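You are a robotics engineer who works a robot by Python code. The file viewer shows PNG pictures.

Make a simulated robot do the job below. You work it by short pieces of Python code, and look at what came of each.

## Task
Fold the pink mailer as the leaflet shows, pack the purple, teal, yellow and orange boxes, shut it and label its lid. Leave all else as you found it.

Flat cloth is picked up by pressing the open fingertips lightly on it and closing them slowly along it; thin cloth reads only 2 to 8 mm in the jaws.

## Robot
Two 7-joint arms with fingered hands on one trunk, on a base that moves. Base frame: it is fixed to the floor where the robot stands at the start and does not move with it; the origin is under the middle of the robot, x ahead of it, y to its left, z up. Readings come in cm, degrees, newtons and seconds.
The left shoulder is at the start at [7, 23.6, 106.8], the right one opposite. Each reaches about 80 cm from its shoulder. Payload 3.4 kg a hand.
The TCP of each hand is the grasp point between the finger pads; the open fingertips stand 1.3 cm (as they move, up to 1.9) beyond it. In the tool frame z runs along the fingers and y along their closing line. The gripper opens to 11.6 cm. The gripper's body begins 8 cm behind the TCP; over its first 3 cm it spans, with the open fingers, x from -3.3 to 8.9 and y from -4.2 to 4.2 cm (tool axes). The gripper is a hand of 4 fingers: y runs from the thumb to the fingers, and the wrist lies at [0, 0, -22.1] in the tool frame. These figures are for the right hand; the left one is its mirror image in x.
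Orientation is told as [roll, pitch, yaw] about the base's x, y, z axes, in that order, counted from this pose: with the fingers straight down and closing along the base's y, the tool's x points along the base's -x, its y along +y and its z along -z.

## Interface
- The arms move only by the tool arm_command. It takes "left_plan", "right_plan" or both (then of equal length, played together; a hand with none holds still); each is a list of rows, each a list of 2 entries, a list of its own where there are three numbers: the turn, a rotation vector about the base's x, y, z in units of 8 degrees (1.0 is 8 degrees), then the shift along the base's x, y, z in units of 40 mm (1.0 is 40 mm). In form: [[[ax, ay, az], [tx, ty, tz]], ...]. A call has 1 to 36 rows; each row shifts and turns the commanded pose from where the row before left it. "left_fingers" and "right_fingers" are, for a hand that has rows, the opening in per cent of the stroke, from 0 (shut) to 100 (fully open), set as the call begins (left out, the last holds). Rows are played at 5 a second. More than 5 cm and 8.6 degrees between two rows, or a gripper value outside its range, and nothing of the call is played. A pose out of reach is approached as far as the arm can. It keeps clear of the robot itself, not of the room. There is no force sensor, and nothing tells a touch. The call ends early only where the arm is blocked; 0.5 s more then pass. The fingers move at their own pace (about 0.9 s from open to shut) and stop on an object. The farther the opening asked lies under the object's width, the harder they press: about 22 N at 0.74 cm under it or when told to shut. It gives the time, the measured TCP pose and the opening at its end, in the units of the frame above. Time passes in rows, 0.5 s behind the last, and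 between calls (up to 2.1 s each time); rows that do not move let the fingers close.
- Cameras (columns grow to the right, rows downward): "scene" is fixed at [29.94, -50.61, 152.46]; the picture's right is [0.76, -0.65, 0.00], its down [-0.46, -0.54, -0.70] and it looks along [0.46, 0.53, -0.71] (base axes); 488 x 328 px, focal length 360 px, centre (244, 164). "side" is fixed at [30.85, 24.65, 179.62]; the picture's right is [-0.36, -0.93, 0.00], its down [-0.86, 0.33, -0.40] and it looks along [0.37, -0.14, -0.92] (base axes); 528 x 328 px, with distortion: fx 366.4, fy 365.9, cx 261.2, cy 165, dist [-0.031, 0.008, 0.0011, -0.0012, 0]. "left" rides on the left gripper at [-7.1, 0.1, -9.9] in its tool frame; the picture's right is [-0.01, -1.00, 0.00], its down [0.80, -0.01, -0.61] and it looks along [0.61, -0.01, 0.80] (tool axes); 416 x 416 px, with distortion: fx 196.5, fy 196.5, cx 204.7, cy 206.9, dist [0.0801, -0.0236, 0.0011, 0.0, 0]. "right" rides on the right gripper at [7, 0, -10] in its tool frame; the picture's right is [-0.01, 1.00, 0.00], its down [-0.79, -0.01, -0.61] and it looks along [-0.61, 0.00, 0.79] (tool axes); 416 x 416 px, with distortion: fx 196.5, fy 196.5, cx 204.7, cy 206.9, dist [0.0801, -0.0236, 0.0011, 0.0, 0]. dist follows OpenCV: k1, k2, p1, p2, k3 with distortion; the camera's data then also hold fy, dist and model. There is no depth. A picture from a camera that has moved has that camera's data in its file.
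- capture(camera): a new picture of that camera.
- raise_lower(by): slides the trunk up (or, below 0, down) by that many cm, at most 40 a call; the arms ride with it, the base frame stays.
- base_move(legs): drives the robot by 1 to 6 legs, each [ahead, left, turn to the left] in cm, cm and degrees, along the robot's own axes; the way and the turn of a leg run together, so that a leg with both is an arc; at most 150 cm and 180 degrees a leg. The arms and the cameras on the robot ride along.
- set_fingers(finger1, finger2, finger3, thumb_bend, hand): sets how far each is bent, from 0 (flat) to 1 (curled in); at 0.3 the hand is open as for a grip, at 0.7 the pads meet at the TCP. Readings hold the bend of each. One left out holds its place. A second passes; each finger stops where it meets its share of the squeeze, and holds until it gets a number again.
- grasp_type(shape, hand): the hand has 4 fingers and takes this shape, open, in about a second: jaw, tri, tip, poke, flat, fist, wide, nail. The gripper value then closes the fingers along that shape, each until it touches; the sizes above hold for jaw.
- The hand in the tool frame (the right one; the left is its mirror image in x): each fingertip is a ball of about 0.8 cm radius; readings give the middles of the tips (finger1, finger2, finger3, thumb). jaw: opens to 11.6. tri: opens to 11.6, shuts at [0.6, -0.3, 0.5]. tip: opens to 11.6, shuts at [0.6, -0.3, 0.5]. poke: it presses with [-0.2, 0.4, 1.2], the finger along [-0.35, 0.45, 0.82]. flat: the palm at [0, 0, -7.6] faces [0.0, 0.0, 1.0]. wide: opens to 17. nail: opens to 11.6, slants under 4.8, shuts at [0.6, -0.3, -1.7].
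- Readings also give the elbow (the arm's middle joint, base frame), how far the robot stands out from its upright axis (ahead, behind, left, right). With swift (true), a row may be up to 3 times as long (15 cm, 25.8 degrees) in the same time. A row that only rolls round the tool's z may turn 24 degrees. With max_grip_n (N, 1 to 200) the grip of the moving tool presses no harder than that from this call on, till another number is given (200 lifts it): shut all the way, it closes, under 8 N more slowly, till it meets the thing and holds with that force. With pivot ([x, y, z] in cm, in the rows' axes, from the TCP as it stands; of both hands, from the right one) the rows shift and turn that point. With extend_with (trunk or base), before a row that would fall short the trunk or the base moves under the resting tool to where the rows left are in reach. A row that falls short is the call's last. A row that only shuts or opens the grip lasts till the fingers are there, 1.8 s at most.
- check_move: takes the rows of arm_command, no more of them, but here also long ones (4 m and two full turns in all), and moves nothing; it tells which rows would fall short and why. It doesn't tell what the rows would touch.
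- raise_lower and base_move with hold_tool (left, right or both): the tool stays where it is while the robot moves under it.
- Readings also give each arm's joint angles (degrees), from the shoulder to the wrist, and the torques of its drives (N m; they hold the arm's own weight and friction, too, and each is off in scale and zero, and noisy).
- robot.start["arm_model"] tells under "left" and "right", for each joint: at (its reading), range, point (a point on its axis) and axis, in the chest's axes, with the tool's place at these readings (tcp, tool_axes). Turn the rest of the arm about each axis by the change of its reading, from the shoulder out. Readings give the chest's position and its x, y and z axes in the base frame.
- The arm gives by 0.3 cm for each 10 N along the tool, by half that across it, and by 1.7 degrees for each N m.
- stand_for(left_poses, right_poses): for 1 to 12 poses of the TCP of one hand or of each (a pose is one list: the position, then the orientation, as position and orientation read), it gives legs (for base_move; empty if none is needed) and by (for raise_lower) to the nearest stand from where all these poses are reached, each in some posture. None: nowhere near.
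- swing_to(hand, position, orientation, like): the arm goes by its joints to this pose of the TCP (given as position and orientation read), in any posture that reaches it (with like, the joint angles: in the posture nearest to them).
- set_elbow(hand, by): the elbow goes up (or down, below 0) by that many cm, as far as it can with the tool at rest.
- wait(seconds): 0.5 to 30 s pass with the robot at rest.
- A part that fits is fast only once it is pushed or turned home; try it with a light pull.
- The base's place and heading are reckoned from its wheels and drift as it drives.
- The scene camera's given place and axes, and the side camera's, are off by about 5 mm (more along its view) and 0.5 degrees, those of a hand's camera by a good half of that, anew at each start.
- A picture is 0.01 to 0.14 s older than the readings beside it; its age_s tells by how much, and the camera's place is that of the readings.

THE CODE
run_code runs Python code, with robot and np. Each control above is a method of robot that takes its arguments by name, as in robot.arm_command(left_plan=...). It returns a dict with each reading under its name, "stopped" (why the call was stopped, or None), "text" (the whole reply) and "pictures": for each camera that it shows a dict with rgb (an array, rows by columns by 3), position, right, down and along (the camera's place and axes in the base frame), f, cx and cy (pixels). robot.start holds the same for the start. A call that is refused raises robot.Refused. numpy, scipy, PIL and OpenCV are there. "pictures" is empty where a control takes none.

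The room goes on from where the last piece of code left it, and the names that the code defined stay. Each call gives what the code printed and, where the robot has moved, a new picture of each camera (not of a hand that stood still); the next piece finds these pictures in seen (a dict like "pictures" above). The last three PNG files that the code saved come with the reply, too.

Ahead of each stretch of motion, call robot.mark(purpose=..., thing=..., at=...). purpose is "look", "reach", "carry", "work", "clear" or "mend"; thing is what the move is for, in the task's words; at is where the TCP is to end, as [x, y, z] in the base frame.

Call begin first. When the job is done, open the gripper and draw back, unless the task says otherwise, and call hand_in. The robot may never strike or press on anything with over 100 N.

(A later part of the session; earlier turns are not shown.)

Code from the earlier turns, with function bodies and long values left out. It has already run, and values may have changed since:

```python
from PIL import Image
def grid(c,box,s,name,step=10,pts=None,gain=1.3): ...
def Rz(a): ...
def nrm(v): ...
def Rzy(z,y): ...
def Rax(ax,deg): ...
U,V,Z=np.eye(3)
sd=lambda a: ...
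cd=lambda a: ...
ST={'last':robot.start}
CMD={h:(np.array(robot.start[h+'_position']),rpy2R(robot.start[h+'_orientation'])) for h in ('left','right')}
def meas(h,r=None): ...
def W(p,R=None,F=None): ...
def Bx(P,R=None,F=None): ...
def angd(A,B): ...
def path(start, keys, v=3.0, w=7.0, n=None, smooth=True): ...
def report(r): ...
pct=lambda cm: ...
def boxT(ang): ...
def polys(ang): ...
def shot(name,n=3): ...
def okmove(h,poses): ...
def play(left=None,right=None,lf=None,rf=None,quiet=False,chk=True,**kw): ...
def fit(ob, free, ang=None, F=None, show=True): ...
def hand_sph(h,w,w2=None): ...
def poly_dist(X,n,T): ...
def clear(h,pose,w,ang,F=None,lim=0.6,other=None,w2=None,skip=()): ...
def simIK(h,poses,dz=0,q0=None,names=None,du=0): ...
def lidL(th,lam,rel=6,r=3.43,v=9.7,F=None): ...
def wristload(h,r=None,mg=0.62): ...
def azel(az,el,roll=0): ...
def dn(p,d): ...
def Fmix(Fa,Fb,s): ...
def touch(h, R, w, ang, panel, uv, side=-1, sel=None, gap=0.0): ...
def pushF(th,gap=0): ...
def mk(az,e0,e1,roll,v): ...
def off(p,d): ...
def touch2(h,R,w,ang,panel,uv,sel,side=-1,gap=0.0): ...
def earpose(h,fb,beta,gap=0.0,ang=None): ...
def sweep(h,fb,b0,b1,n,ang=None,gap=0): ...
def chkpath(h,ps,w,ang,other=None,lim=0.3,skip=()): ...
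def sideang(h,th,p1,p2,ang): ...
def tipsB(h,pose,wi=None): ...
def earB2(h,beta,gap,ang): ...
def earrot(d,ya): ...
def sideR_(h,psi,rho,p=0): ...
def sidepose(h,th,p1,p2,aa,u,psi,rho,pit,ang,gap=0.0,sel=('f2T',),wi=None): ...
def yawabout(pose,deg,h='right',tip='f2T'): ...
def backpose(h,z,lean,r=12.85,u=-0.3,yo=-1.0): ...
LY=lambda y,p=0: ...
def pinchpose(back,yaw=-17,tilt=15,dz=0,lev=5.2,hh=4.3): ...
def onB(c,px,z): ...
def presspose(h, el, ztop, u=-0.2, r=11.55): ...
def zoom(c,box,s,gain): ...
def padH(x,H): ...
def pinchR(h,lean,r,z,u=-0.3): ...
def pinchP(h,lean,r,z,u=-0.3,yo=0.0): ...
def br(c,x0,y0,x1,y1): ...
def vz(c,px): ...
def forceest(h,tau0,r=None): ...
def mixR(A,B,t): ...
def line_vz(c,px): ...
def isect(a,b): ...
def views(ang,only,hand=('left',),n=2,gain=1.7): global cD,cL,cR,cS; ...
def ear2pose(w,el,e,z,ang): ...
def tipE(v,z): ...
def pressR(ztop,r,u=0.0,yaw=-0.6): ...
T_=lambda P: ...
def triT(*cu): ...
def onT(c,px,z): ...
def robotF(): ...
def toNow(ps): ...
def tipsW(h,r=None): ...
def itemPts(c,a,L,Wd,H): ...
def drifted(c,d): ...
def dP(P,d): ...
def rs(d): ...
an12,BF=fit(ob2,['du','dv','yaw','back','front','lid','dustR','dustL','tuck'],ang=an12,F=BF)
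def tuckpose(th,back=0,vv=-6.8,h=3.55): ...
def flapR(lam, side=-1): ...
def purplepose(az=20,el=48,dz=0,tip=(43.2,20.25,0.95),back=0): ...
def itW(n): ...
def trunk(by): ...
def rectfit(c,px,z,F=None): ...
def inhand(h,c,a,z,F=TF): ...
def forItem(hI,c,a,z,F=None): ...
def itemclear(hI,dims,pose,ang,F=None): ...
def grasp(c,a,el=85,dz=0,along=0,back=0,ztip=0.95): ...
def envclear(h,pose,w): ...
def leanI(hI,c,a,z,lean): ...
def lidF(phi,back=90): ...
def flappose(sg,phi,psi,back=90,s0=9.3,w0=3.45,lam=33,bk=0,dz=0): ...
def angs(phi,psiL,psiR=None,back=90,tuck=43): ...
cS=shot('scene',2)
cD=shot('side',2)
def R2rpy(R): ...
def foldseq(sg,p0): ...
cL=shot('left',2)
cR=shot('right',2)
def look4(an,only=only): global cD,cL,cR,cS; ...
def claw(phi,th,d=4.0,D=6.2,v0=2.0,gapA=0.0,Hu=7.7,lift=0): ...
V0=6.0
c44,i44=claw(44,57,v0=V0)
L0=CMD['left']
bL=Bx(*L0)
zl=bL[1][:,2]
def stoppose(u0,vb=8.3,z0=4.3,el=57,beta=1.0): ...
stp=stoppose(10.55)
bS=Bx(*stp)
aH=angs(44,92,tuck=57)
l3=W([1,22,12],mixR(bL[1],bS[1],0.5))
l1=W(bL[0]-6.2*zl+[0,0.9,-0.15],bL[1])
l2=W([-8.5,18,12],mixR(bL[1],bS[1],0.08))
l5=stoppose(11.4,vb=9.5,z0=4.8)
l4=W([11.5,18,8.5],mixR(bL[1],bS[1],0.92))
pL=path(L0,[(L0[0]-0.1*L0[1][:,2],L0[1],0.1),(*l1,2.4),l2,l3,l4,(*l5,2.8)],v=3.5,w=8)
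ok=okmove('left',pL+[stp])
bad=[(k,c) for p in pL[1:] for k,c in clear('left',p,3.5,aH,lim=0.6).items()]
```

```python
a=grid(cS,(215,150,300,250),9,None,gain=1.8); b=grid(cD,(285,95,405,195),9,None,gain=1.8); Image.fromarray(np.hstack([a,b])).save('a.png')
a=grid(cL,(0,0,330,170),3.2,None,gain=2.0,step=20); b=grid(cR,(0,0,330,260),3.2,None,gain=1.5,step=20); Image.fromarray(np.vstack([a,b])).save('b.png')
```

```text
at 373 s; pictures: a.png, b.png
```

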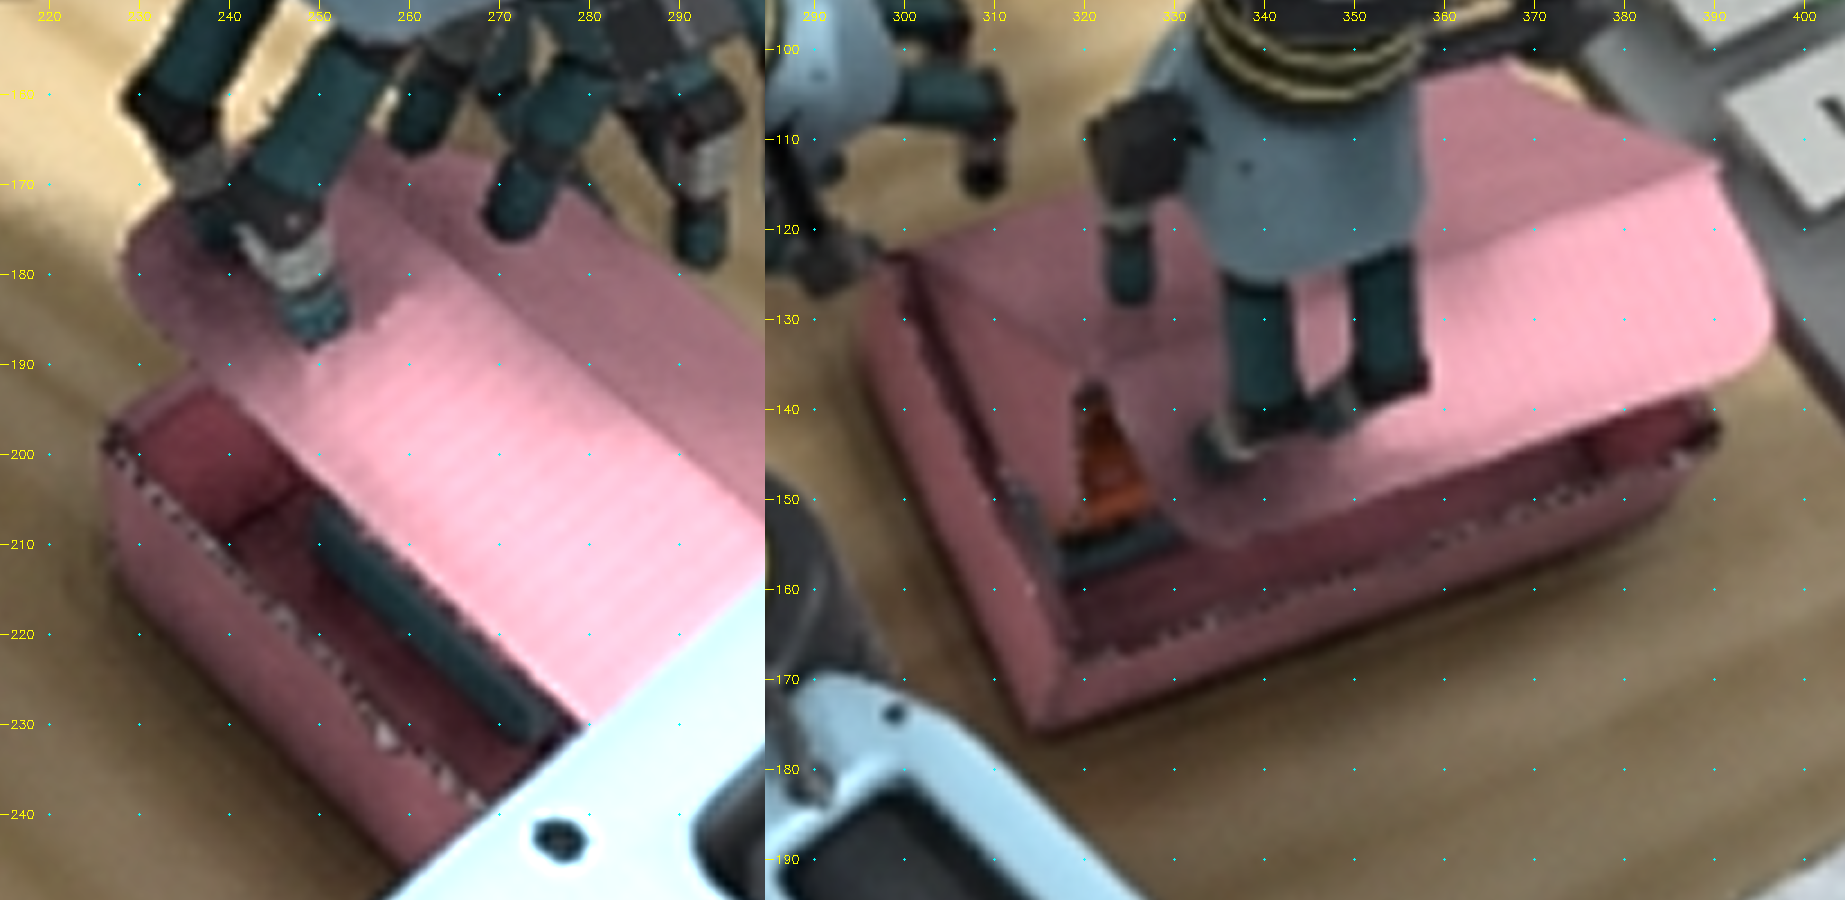

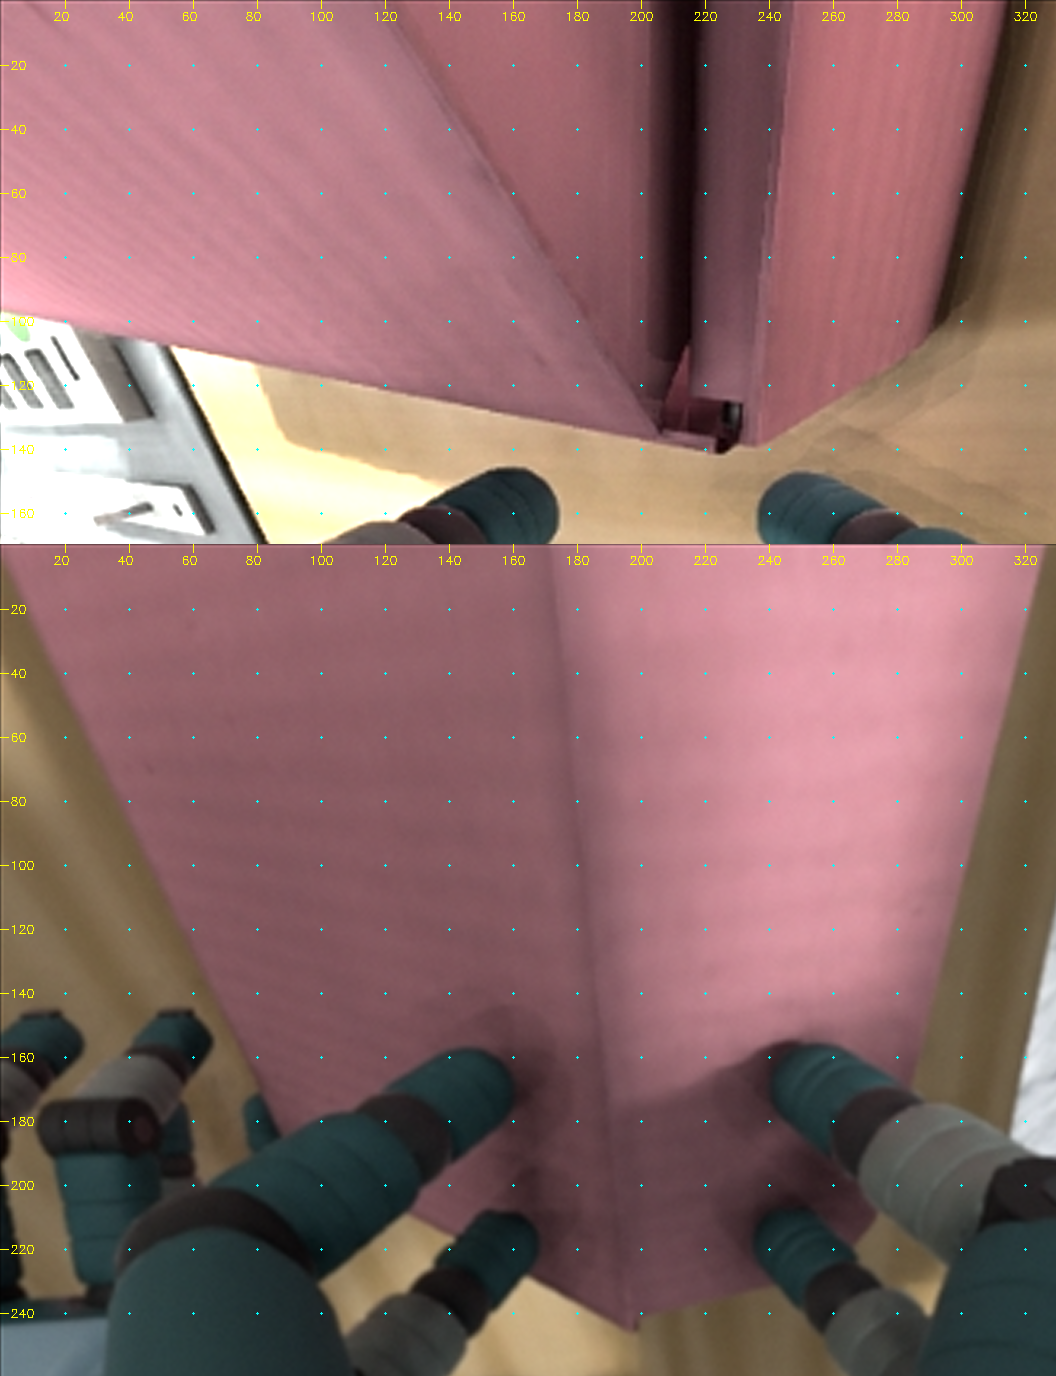

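```python
ob=[(cL,'sideL',(7.8,18.87),(235,138.7)),(cL,'back',((14.62,-11),(14.62,11)),[(0,96),(100,117),(200,136.5)]),(cL,'sideL',((-7.8,18.87),(7.8,18.87)),[(246,10),(238.5,95)]),(cL,'sideL',((-7.8,11.92),(7.8,11.92)),[(312,8),(296,85)]),
(cL,'lid',((14.62,10.76),(29.71,10.76)),[(125,10),(180,96)]),
(cR,'tuck',((29.71,-10),(29.71,10)),[(172.5,15),(186,140),(192,215)]),(cR,'tuck',((36.12,-8),(36.12,8)),[(324,10),(292,135)]),(cR,'back',((14.62,-11),(14.62,11)),[(4,10),(74,155)]),(cR,'lid',(29.71,10.76),(198,245.3)),
(cD,'lid',(29.71,-10.76),(390.5,112.7)),(cD,'lid',(14.62,-10.76),(366.5,101.3)),(cD,'base',(-7.8,11.92),(314.5,175.8)),(cD,'front',(-14.62,-11.54),(389.3,143.6)),(cD,'front',((-14.62,-11),(-14.62,11)),[(324,167.3),(340,162),(368,152.3)]),(cD,'tuck',((36.12,-8),(36.12,8)),[(345,152.5),(385,138.7)]),
(cS,'front',(-14.62,11.54),(226.7,198.5)),(cS,'front',((-14.62,-11),(-14.62,11)),[(240,212.3),(265,236.3)]),(cS,'tuck',((36.12,-8),(36.12,8)),[(240,194),(275,226.3)])]
aF,BFn=fit(ob,['du','dv','yaw','back','front','lid','tuck'],ang=aH,F=BF); print(BFn,180-aF['back']-aF['lid'])
aF2,BFn2=fit(ob,['du','dv','yaw','dz','pitch','back','front','lid','tuck'],ang=aH,F=BF)
```

```text
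{'du': (-0.42, 0.06), 'dv': (-0.22, 0.03), 'yaw': (1.77, 0.25), 'back': (87.94, 0.42), 'front': (87.45, 1.07), 'lid': (48.34, 0.58), 'tuck': (54.18, 1.02)} res [ 0.5  0.1 -1.  -0.3 -0.1 -0.   0.5  0.2 -0.8  1.2  0.1  0.6  0.5  2.2 -0.6  0.5  0.3  0.5 -0.4  3.8  1.6 -0.8 -2.1  0.3  1.2  1.2  1.8 -0.2 -0.2 -0.5 -0.7
  0.1 -0.1 -0.6  0.6  0.1  0.  -0.2 -0.3]
{'o': array([ 71.8 , -17.83,  76.07]), 'a': np.float64(-0.3217912566471308)} 43.71611875670001
{'du': (-0.34, 0.2), 'dv': (-0.3, 0.04), 'yaw': (1.55, 0.29), 'dz': (-0.28, 0.19), 'pitch': (-0.39, 1.41), 'back': (87.71, 0.48), 'front': (88.1, 1.48), 'lid': (48.43, 1.65), 'tuck': (51.75, 1.18)} res [ 0.2  0.1 -0.6 -0.2 -0.5  0.2  0.4 -0.4 -1.7  0.3 -0.3  0.4 -0.   1.5 -0.4  0.5  0.9  0.8 -1.5  0.6  1.5 -0.3 -2.   0.5  1.1  1.2  1.5  0.  -0.3 -0.6 -0.6
  0.2  0.1  0.1  1.3  0.2  0.3 -0.1 -0.1]
at 373 s; pictures: none, as the robot has not moved
```

```python
BF=BFn; report(ST['last'])
stp=stoppose(10.65)
print(clear('left',stp,3.5,aF,lim=1.5))
cl=[claw(ph,th,v0=V0,Hu=7.85) for ph,th in((42.5,64),(40.5,72),(38,81),(35,90),(32,97),(29,102),(26.5,103))]
for p,i in cl: print(i)
pS=path(CMD['left'],[stp],n=2)
robot.mark(purpose='work',thing="lid's front tuck",at=[float(x) for x in cl[-1][0][0].round(1)])
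pC=[CMD['right']]*2+path(CMD['right'],[c[0] for c in cl],n=9)
r=play(left=pS,right=pC)
print(r['right_fingertips'],r['left_fingertips']); print(Bx(tipsW('right')).round(2))
aT=dict(angs(26.5,92,back=88.5,tuck=103),front=87.5); look4(aT)
```

```text
t 373.0 stopped None
left box [12.09  9.37  4.82] z [-0.03 -0.55 -0.83] y [-0.03 -0.83  0.55] err [-0.02  0.02  0.02] 0.5 open 3.49 q [ 62.  18. -75.  39. 104. -66. -85.] elb [-15.  29.  34.] tau [12.62, 0.12, 2.87, 2.53, 0.57, -0.04, 0.11]
right box [-3.52  6.38 17.38] z [-0.12  0.   -0.99] y [-0.99  0.03  0.12] err [-0.01  0.05 -0.1 ] 0.2 open 4.67 q [  82.    2.  -91.   76.   89.  -88. -104.] elb [-12. -22.  42.] tau [17.56, -1.61, 8.01, 0.57, 0.0, -0.01, 0.01]
{'back': ('f1d', -0.1), 'lid': ('f1d', -0.0), 'earBL': ('thd', 0.1), 'sideL': ('thd', 0.0), 'innerL': ('thd', 0.5), 'table': ('f3n', 1.5)}
{'a': 2.1, 'el': 91, 'B': array([-7.3,  0. , 16.5]), 'A': array([-1.1,  0. , 16.4]), 'tip': array([-9.23,  0.  , 14.77])}
{'a': 2.2, 'el': 85, 'B': array([-7.5,  0. , 15.4]), 'A': array([-1.3,  0. , 16. ]), 'tip': array([-9.08,  0.  , 13.38])}
{'a': 2.5, 'el': 78, 'B': array([-7.6,  0. , 14.1]), 'A': array([-1.5,  0. , 15.4]), 'tip': array([-8.72,  0.  , 11.85])}
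{'a': 2.9, 'el': 73, 'B': array([-7.6,  0. , 12.8]), 'A': array([-1.6,  0. , 14.7]), 'tip': array([-8.18,  0.  , 10.33])}
{'a': 3.3, 'el': 68, 'B': array([-7.5,  0. , 11.7]), 'A': array([-1.7,  0. , 14. ]), 'tip': array([-7.65,  0.  ,  9.12])}
{'a': 3.6, 'el': 65, 'B': array([-7.4,  0. , 10.7]), 'A': array([-1.8,  0. , 13.3]), 'tip': array([-7.22,  0.  ,  8.12])}
{'a': 3.7, 'el': 63, 'B': array([-7.5,  0. , 10. ]), 'A': array([-2. ,  0. , 12.8]), 'tip': array([-7.15,  0.  ,  7.43])}
t 375.8 stopped None
left box [10.72  8.16  4.33] z [-0.02 -0.55 -0.83] y [-0.   -0.83  0.55] err [ 0.07 -0.14  0.03] 0.4 open 3.52 q [ 61.  22. -79.  47. 105. -61. -79.] elb [-16.  30.  34.] tau [11.25, -0.6, 3.34, 2.95, 0.76, -1.05, -0.01]
right box [-5.05  6.29 11.81] z [ 0.45 -0.   -0.89] y [-0.89  0.   -0.45] err [-0.12  0.29  0.  ] 0.5 open 4.66 q [  83.    2. -110.  101.   52.  -80.  -71.] elb [-12. -23.  42.] tau [15.98, 0.05, 7.89, -0.52, -0.99, -0.09, 0.03]
[[1.85, 3.02, 0.53], [-1.92, 3.07, 0.5], [-1.95, -3.13, 0.48], [1.93, -3.04, 0.48]] [[-1.89, 2.43, 0.47], [1.86, 2.59, 0.53], [1.84, -2.51, 0.39], [-1.84, -2.59, 0.46]]
[[-7.51  4.44  9.97]
 [-7.56  8.21  9.97]
 [-2.04  8.23 12.8 ]
 [-2.13  4.35 12.76]]
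at 376 s; pictures: scene, right, left, side, a.png, b.png
```

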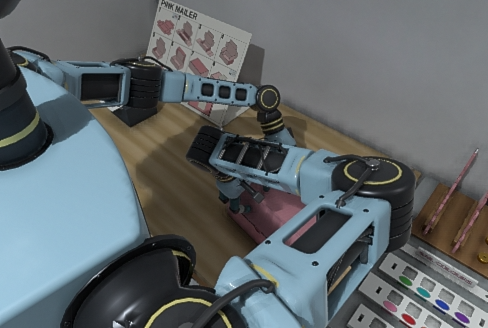

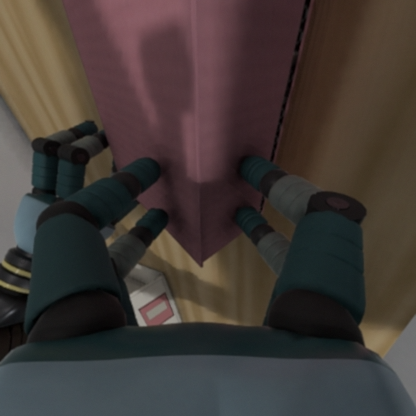

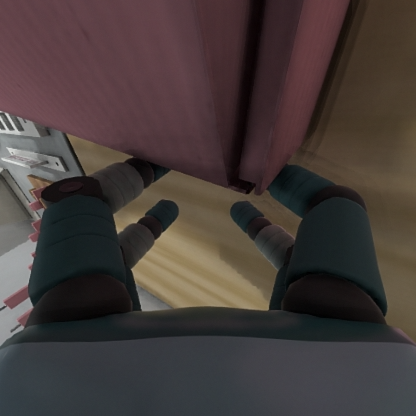

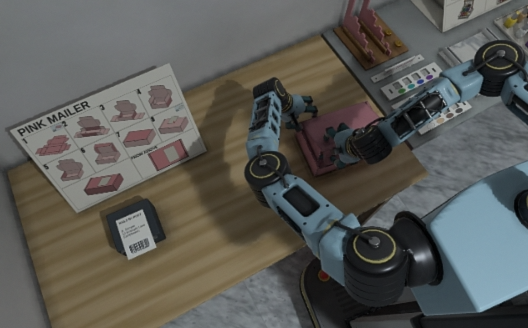

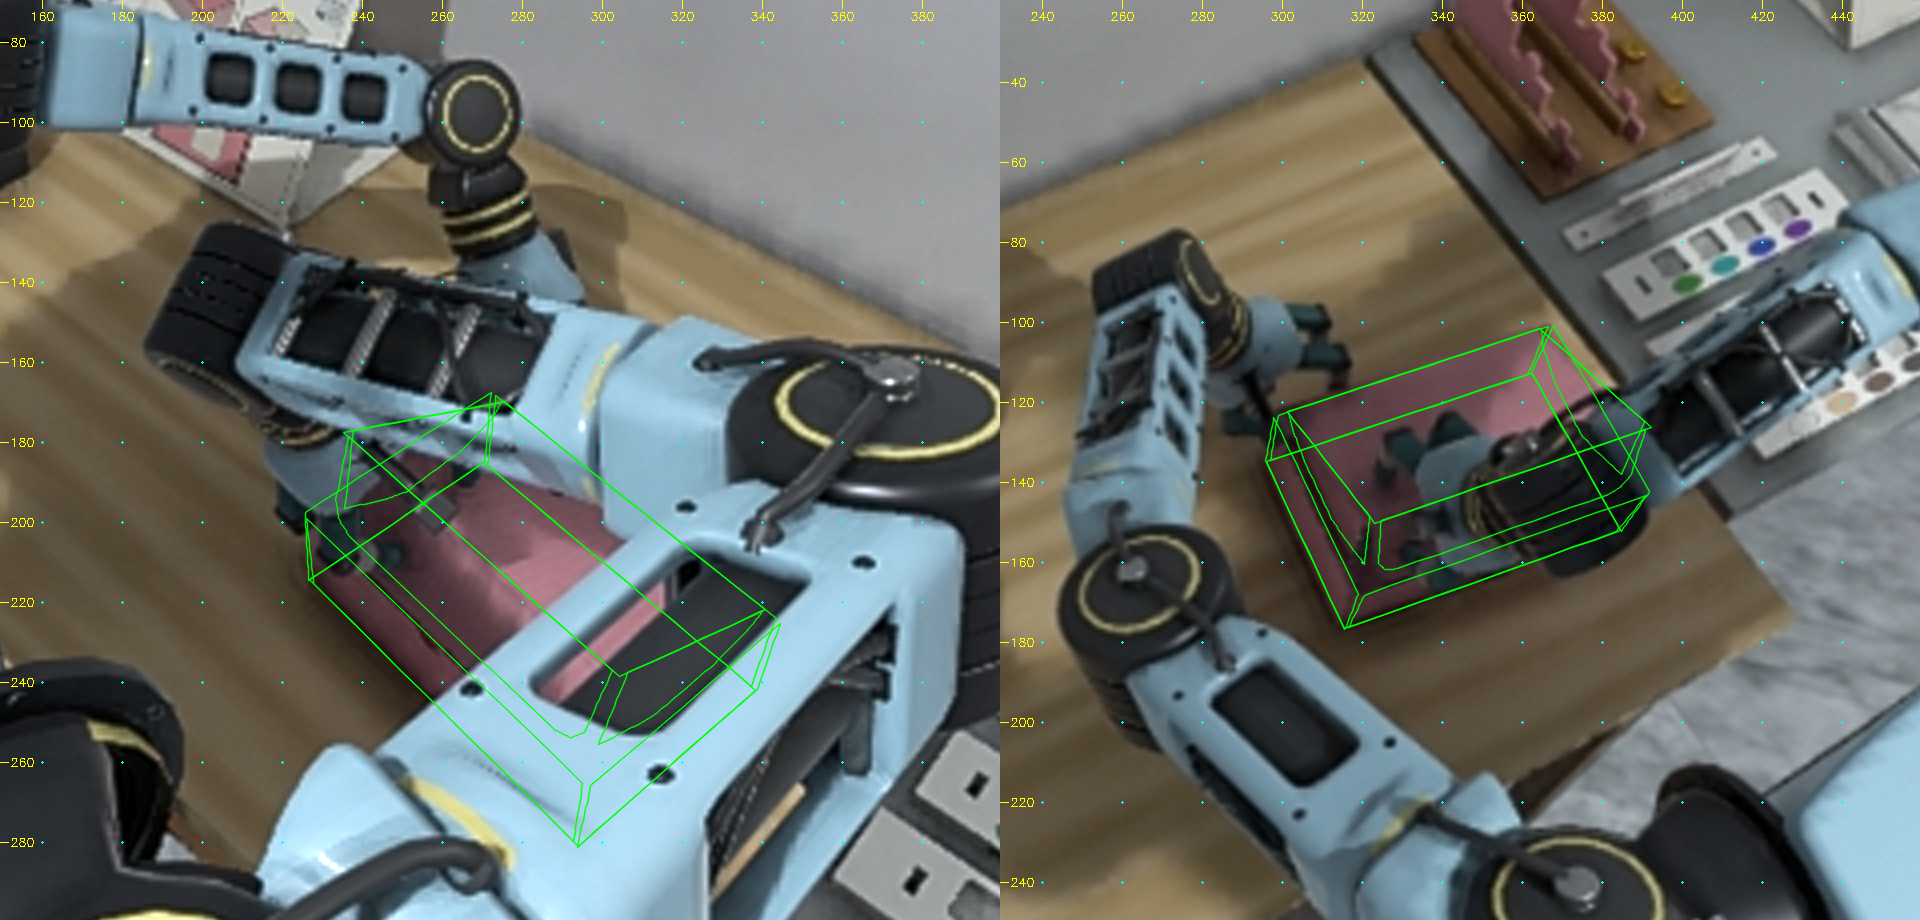

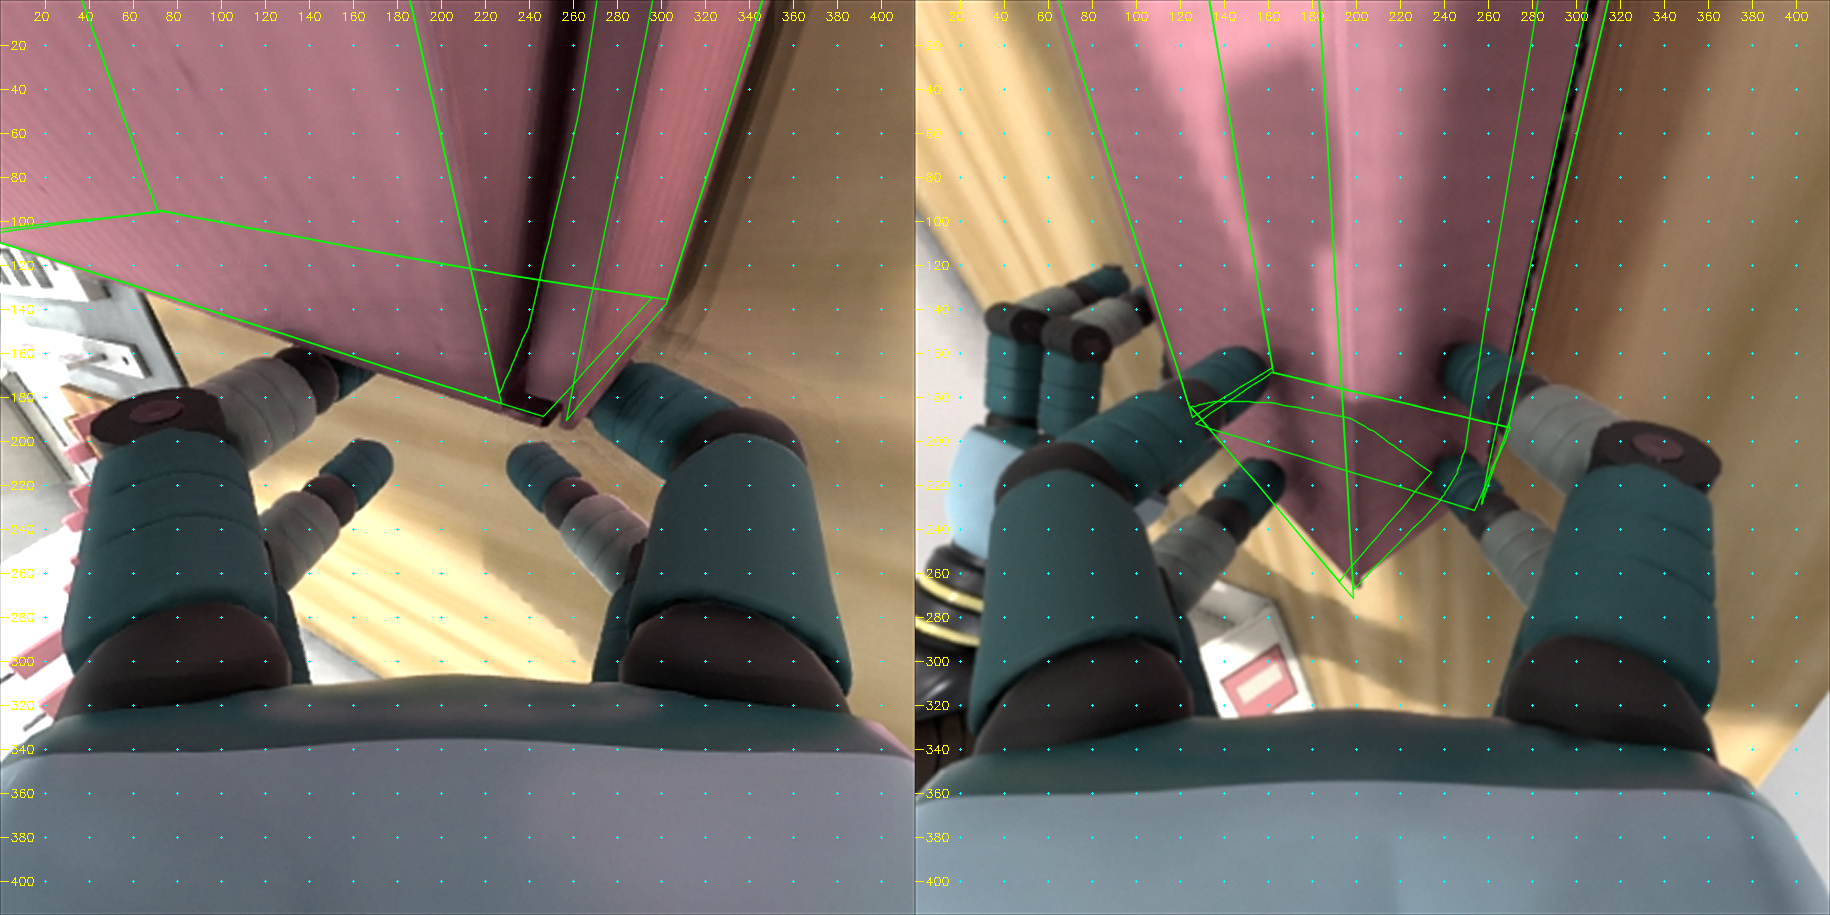

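```python
cR=shot('right',6); cD=shot('side',6); cS=shot('scene',6)
grid(cR,(240,0,340,180),6.5,'a.png',gain=2.2,step=10)
a=grid(cD,(290,115,350,185),13,None,gain=2.6); b=grid(cS,(215,175,285,245),13,None,gain=2.4); Image.fromarray(np.hstack([a,b])).save('b.png')
print(Bx(cR['position']))
```

```text
[-9.8  -1.05 20.68]
at 376 s; pictures: a.png, b.png
```

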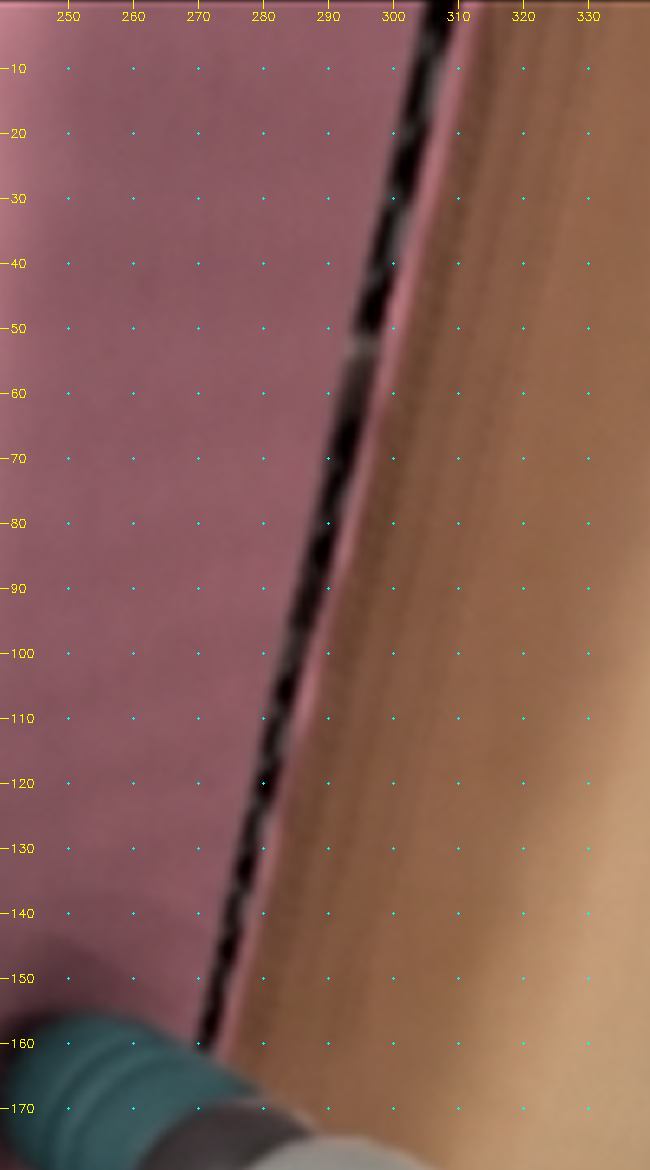

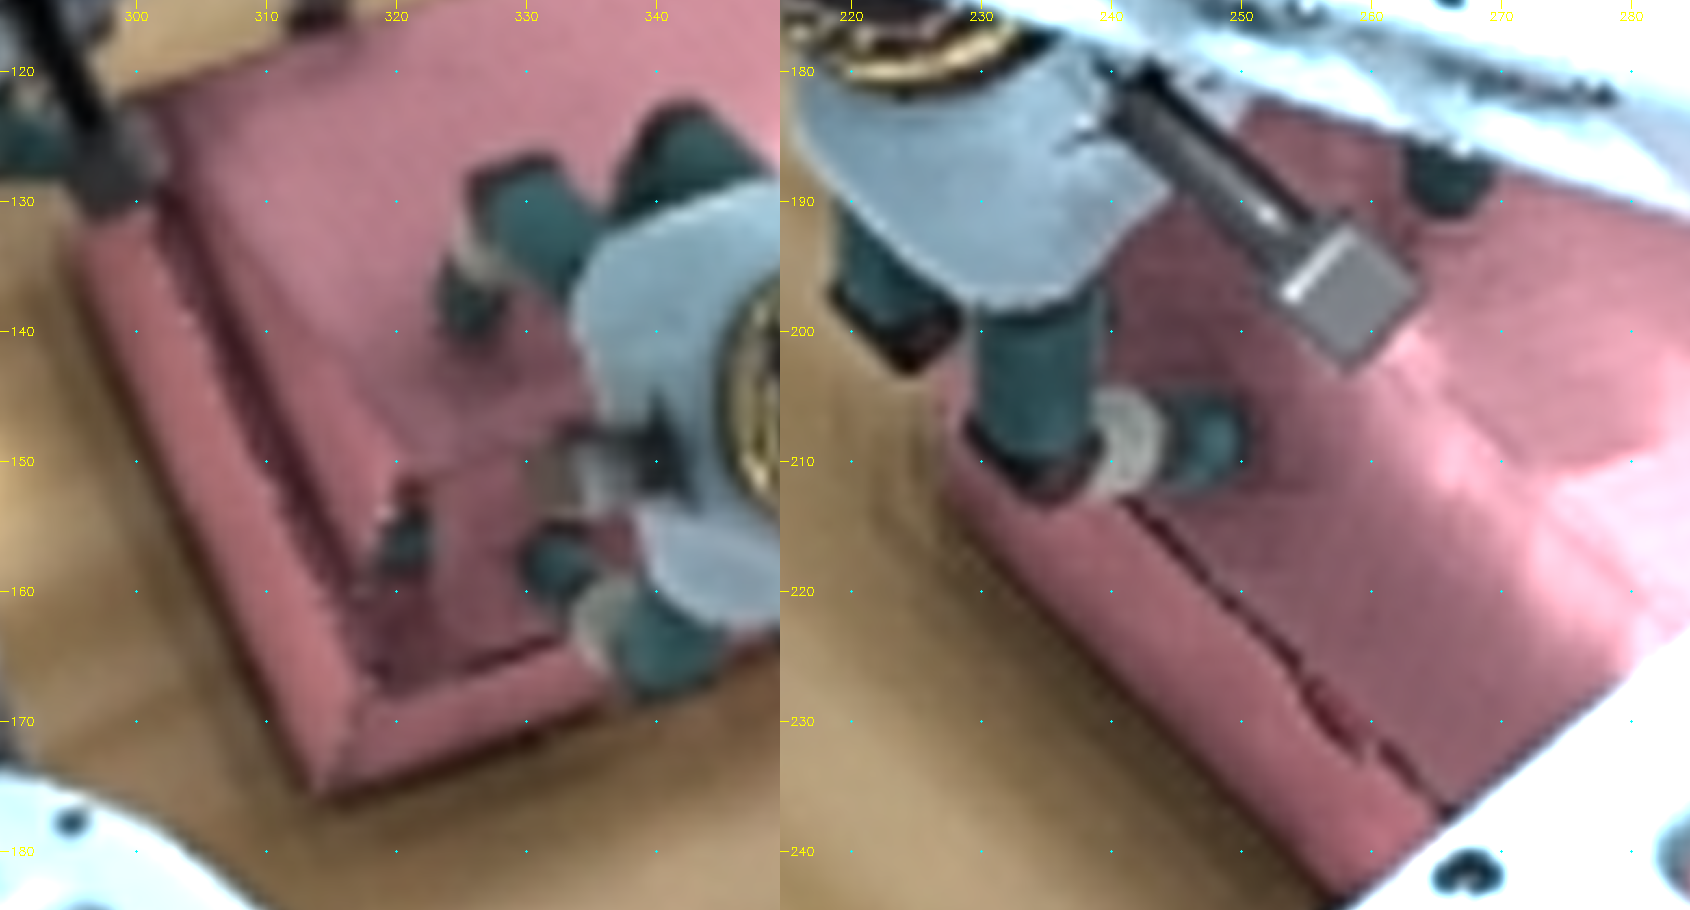

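```python
ob=[(cL,'sideL',(7.8,18.87),(256.5,194)),(cL,'back',((14.62,-11),(14.62,11)),[(0,111),(110,146),(220,186)]),(cL,'sideL',((-7.8,11.92),(7.8,11.92)),[(348,8),(307,125)]),
(cL,'lid',((14.62,10.76),(29.71,10.76)),[(194,10),(212,120)]),
(cR,'tuck',((29.71,-10),(29.71,10)),[(190,15),(197,140),(200,230)]),(cR,'tuck',((36.12,-8),(36.12,8)),[(301.5,10),(288,80),(271,150)]),(cR,'back',((14.62,-11),(14.62,11)),[(65,10),(108,140)]),(cR,'lid',(29.71,10.76),(201,266)),
(cR,'front',((-14.62,-11),(-14.62,11)),[(305.5,10),(283.5,105),(273.5,150)]),(cR,'base',((-7.8,-11),(-7.8,11)),[(311.5,10),(289,105),(277.5,150)]),
(cD,'lid',(14.62,-10.76),(366.5,100.5)),(cD,'base',(-7.8,11.92),(314,175.8)),(cD,'lid',(29.71,10.76),(321.5,151)),
(cS,'tuck',((36.12,-8),(36.12,8)),[(256.3,226.5),(259,229.6)]),(cS,'front',((-14.62,-11),(-14.62,11)),[(244,216),(265,236.5)])]
aF,BFn=fit(ob,['du','dv','yaw','back','front','lid','tuck'],ang=aT,F=BF); print(BFn,180-aF['back']-aF['lid'])
P=polys(aF); print(P['tuck'][[0,3]].round(2),P['front'][1].round(2),P['back'][1].round(2))
T=boxT(aF); X=Bx(tipsW('right'),F=BFn); print(poly_dist(X,'tuck',T).round(2),poly_dist(X,'lid',T).round(2),X.round(2))
```

```text
{'du': (0.13, 0.06), 'dv': (0.05, 0.04), 'yaw': (-0.22, 0.24), 'back': (87.84, 0.54), 'front': (85.92, 0.57), 'lid': (67.49, 0.68), 'tuck': (93.1, 0.68)} res [ 0.1  0.9 -0.5 -2.5 -0.2 -1.8 -0.1  1.1 -1.6  1.1 -0.4 -0.1  0.2 -0.9  0.5  0.6  0.3  0.3  1.2 -0.4  0.1  0.1  0.4  0.3  1.  -2.3  0.9  1.3  0.8  1.2 -0.1
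  0.3 -0.   0.3  0.2]
{'o': array([ 71.92, -17.78,  76.07]), 'a': np.float64(-0.5461573572625883)} 24.668759483878105
[[ -5.75 -10.3   13.21]
 [ -8.11  -8.6    7.25]] [ -8.19 -11.54   6.9 ] [  7.96 -11.54   6.92]
[0.47 0.53 3.47 3.41] [3.66 3.7  1.01 0.94] [[-7.65  4.35  9.97]
 [-7.72  8.12  9.97]
 [-2.2   8.17 12.8 ]
 [-2.27  4.29 12.76]]
at 376 s; pictures: none, as the robot has not moved
```

```python
BF=BFn
def claw(phi,th,d=3.9,D=6.2,v0=6.0,rA=0.65,rB=0.45,Hu=7.96):
    H=np.array([Hu,0,6.92]); es=np.array([-cd(phi),0,sd(phi)]); en=np.array([-sd(phi),0,-cd(phi)]); C=H+15.09*es
    et=es*cd(th)+en*sd(th); eo=es*sd(th)-en*cd(th)
    B=C+d*et+rB*eo; nB=(B-C)@en; dn=nB+rA; ds=np.sqrt(D*D-dn*dn); A=B-dn*en-ds*es
    y=nrm(B-A); z=np.cross(-V,y); R=Rzy(z,y)
    return W((A+B)/2-0.48*z+v0*V,R),dict(a=round(float((C-A)@es),1),el=round(float(np.degrees(np.arctan2(-z[2],z[0])))),B=B.round(2),A=A.round(2),tip=(C+6.4*et).round(2))
print(claw(24.7,93.1,d=3.72)[1])
p,i=claw(25.3,102,d=3.72); print(i,Bx(p[0]),Bx(CMD['right'][0]),Bx(meas('right')[0]))
e=meas('right')[0]-CMD['right'][0]; eB=Bx(meas('right')[0])-Bx(CMD['right'][0]); print(eB)
off=Rz(BF['a'])@np.array([0.12,0,0])
r=play(right=path(CMD['right'],[(p[0]+off,p[1])],n=2))
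print(Bx(tipsW('right')).round(2))
cR=shot('right',5); cS=shot('scene',4); cD=shot('side',4); cL=shot('left',2)
a=grid(cR,(180,0,340,270),4.2,None,gain=2.2,step=10); b=grid(cS,(215,175,285,245),11,None,gain=2.4); Image.fromarray(np.hstack([a,padH(b,a.shape[0])])).save('a.png')
```

```text
{'a': 4.1, 'el': 70, 'B': array([-7.54,  0.  ,  9.93]), 'A': array([-1.72,  0.  , 12.09]), 'tip': array([-8.11,  0.  ,  7.28])}
{'a': 4.7, 'el': 70, 'B': array([-6.98,  0.  ,  9.85]), 'A': array([-1.14,  0.  , 11.94]), 'tip': array([-7.15,  0.  ,  7.14])} [-4.22  6.   11.35] [-5.08  5.93 11.8 ] [-5.2   6.21 11.81]
[-0.12  0.28  0.  ]
t 377.0 stopped None
left box [10.57  8.17  4.34] z [-0.01 -0.55 -0.83] y [ 0.   -0.83  0.55] err [ 0.08 -0.12  0.04] 0.4 open 3.45 q [ 61.  22. -79.  47. 105. -61. -79.] elb [-16.  30.  34.] tau [11.43, -2.11, 2.56, 2.89, 0.8, -1.23, 0.17]
right box [-4.31  6.27 11.23] z [ 0.34 -0.01 -0.94] y [-0.94 -0.01 -0.34] err [-0.22  0.27 -0.12] 0.5 open 4.7 q [  82.    2. -107.   95.   60.  -77.  -80.] elb [-12. -23.  41.] tau [16.26, 1.62, 7.5, -0.7, -1.05, 0.12, 0.0]
[[-7.2   4.29  9.74]
 [-7.19  8.09  9.85]
 [-1.21  8.24 11.81]
 [-1.28  4.36 11.81]]
at 377 s; pictures: scene, right, side, a.png
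```

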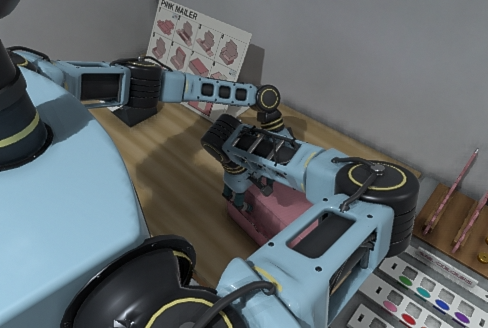

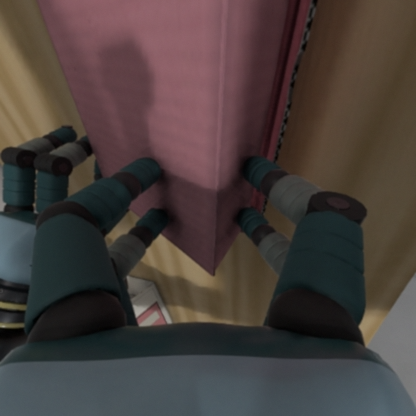

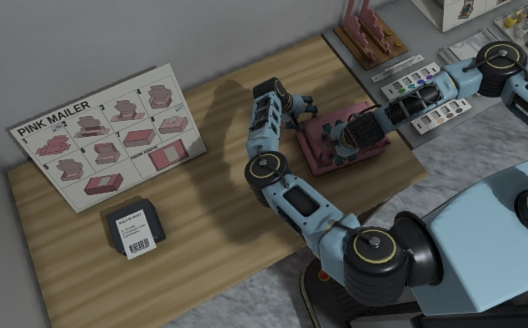

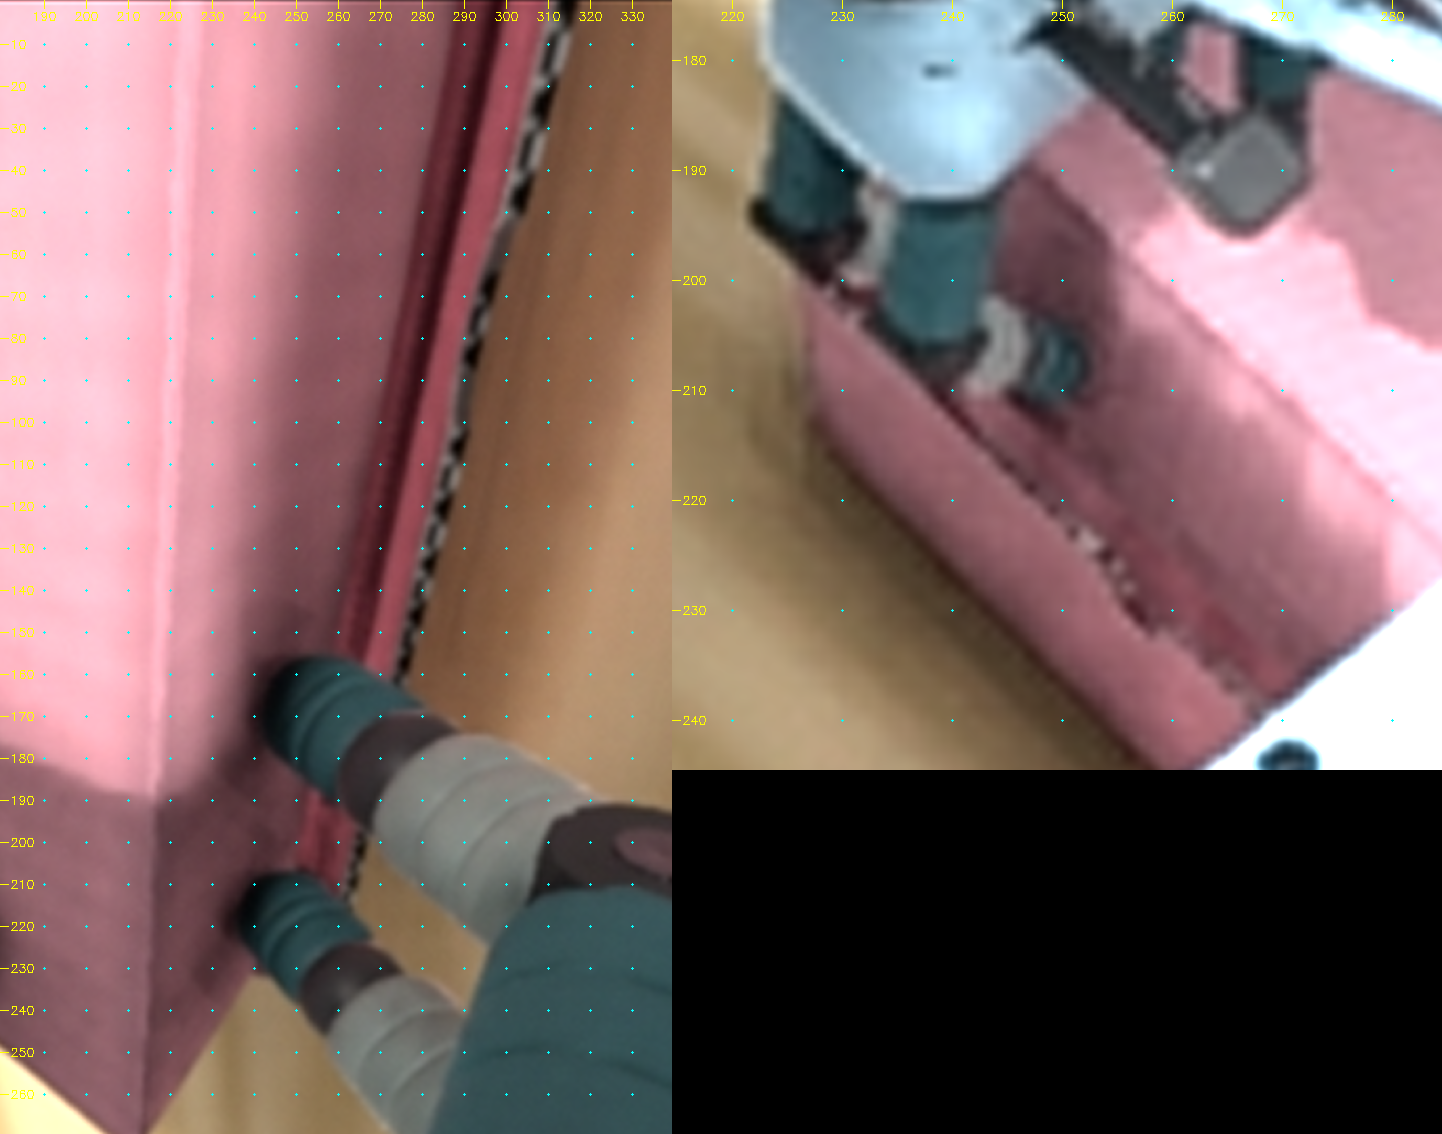

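```python
Hh=np.array([7.96,0,6.92]); R0=CMD['right']; b0=Bx(*R0)
Atool=np.array([0,-3.1,0.48]); A0=b0[0]+b0[1]@Atool; print(A0, np.linalg.norm((A0-Hh)[[0,2]]))
def lidpress(phi,el,s=10.45,r=0.62,v0=6.0):
    es=np.array([-cd(phi),0,sd(phi)]); en=np.array([-sd(phi),0,-cd(phi)]); A=Hh+s*es-r*en+v0*V
    z=np.array([cd(el),0,-sd(el)]); R=Rzy(z,np.cross(z,-V)); return W(A-R@Atool,R)
def rotH(b,d): Q=Rax(V,-d); return W(Hh+Q@(b[0]-Hh),Q@b[1])
ks=[rotH(b0,2),rotH(b0,4.2),rotH(b0,6.3),lidpress(16,71),lidpress(13,77),lidpress(10,83),lidpress(7,88),lidpress(4,93),lidpress(1.5,96.5),lidpress(-0.8,99)]
for p,ph in zip(ks,(23,21,19,16,13,10,7,4,1.5,0)):
    S,N=hand_sph('right',4.6); X=Bx(p[0]+S[:,:3]@p[1].T)
    print(ph,X[N=='f1T'][0].round(1),X[N=='thT'][0].round(1),clear('right',p,4.6,dict(aF,lid=180-aF['back']-ph,tuck=92),lim=0.7,other=(CMD['left'],3.5),skip=('lid','tuck')))
robot.mark(purpose='work',thing="mailer's lid",at=[float(x) for x in ks[-1][0].round(1)])
r=play(right=ks)
print(Bx(tipsW('right')).round(2))
aC=dict(aF,lid=180-aF['back'],tuck=90); look4(aC,only=['base','front','back','lid','sideL','sideR'])
```

```text
[-1.02  6.   11.94] 10.286324267234013
23 [-6.9  4.1  9.3] [-1.2  4.1 11.6] {}
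21 [-7.   4.1  8.7] [-1.4  4.1 11.3] {}
19 [-7.1  4.1  8.2] [-1.5  4.1 10.9] {}
16 [-7.8  4.1  8.4] [-1.9  4.1 10.4] {'front': ('f2n', 0.4)}
13 [-8.1  4.1  8.5] [-2.1  4.1  9.9] {'front': ('f2n', 0.4)}
10 [-8.4  4.1  8.6] [-2.2  4.1  9.3] {'front': ('f1n', 0.6)}
7 [-8.5  4.1  8.6] [-2.3  4.1  8.8] {}
4 [-8.6  4.1  8.6] [-2.4  4.1  8.2] {}
1.5 [-8.6  4.1  8.5] [-2.5  4.1  7.8] {}
0 [-8.6  4.1  8.3] [-2.5  4.1  7.4] {'front': ('f1T', 0.6)}
t 379.6 stopped None
left box [10.53  8.27  4.36] z [-0.01 -0.55 -0.83] y [ 0.   -0.83  0.55] err [ 0.04 -0.02  0.06] 0.4 open 3.48 q [ 61.  22. -79.  49. 105. -61. -78.] elb [-16.  31.  34.] tau [12.18, -0.9, 3.54, 2.1, 0.61, -0.4, 0.09]
right box [-5.52  6.18  8.53] z [-0.15 -0.01 -0.99] y [-0.99 -0.    0.15] err [-0.04  0.18  0.18] 0.6 open 4.54 q [  75.   -0.  -99.   72.   86.  -79. -107.] elb [-13. -21.  38.] tau [13.81, -1.66, 4.33, 0.81, 0.09, 0.03, 0.04]
[[-8.59  4.26  8.51]
 [-8.68  8.14  8.45]
 [-2.61  8.13  7.71]
 [-2.54  4.35  7.57]]
at 380 s; pictures: scene, right, side, a.png, b.png
```

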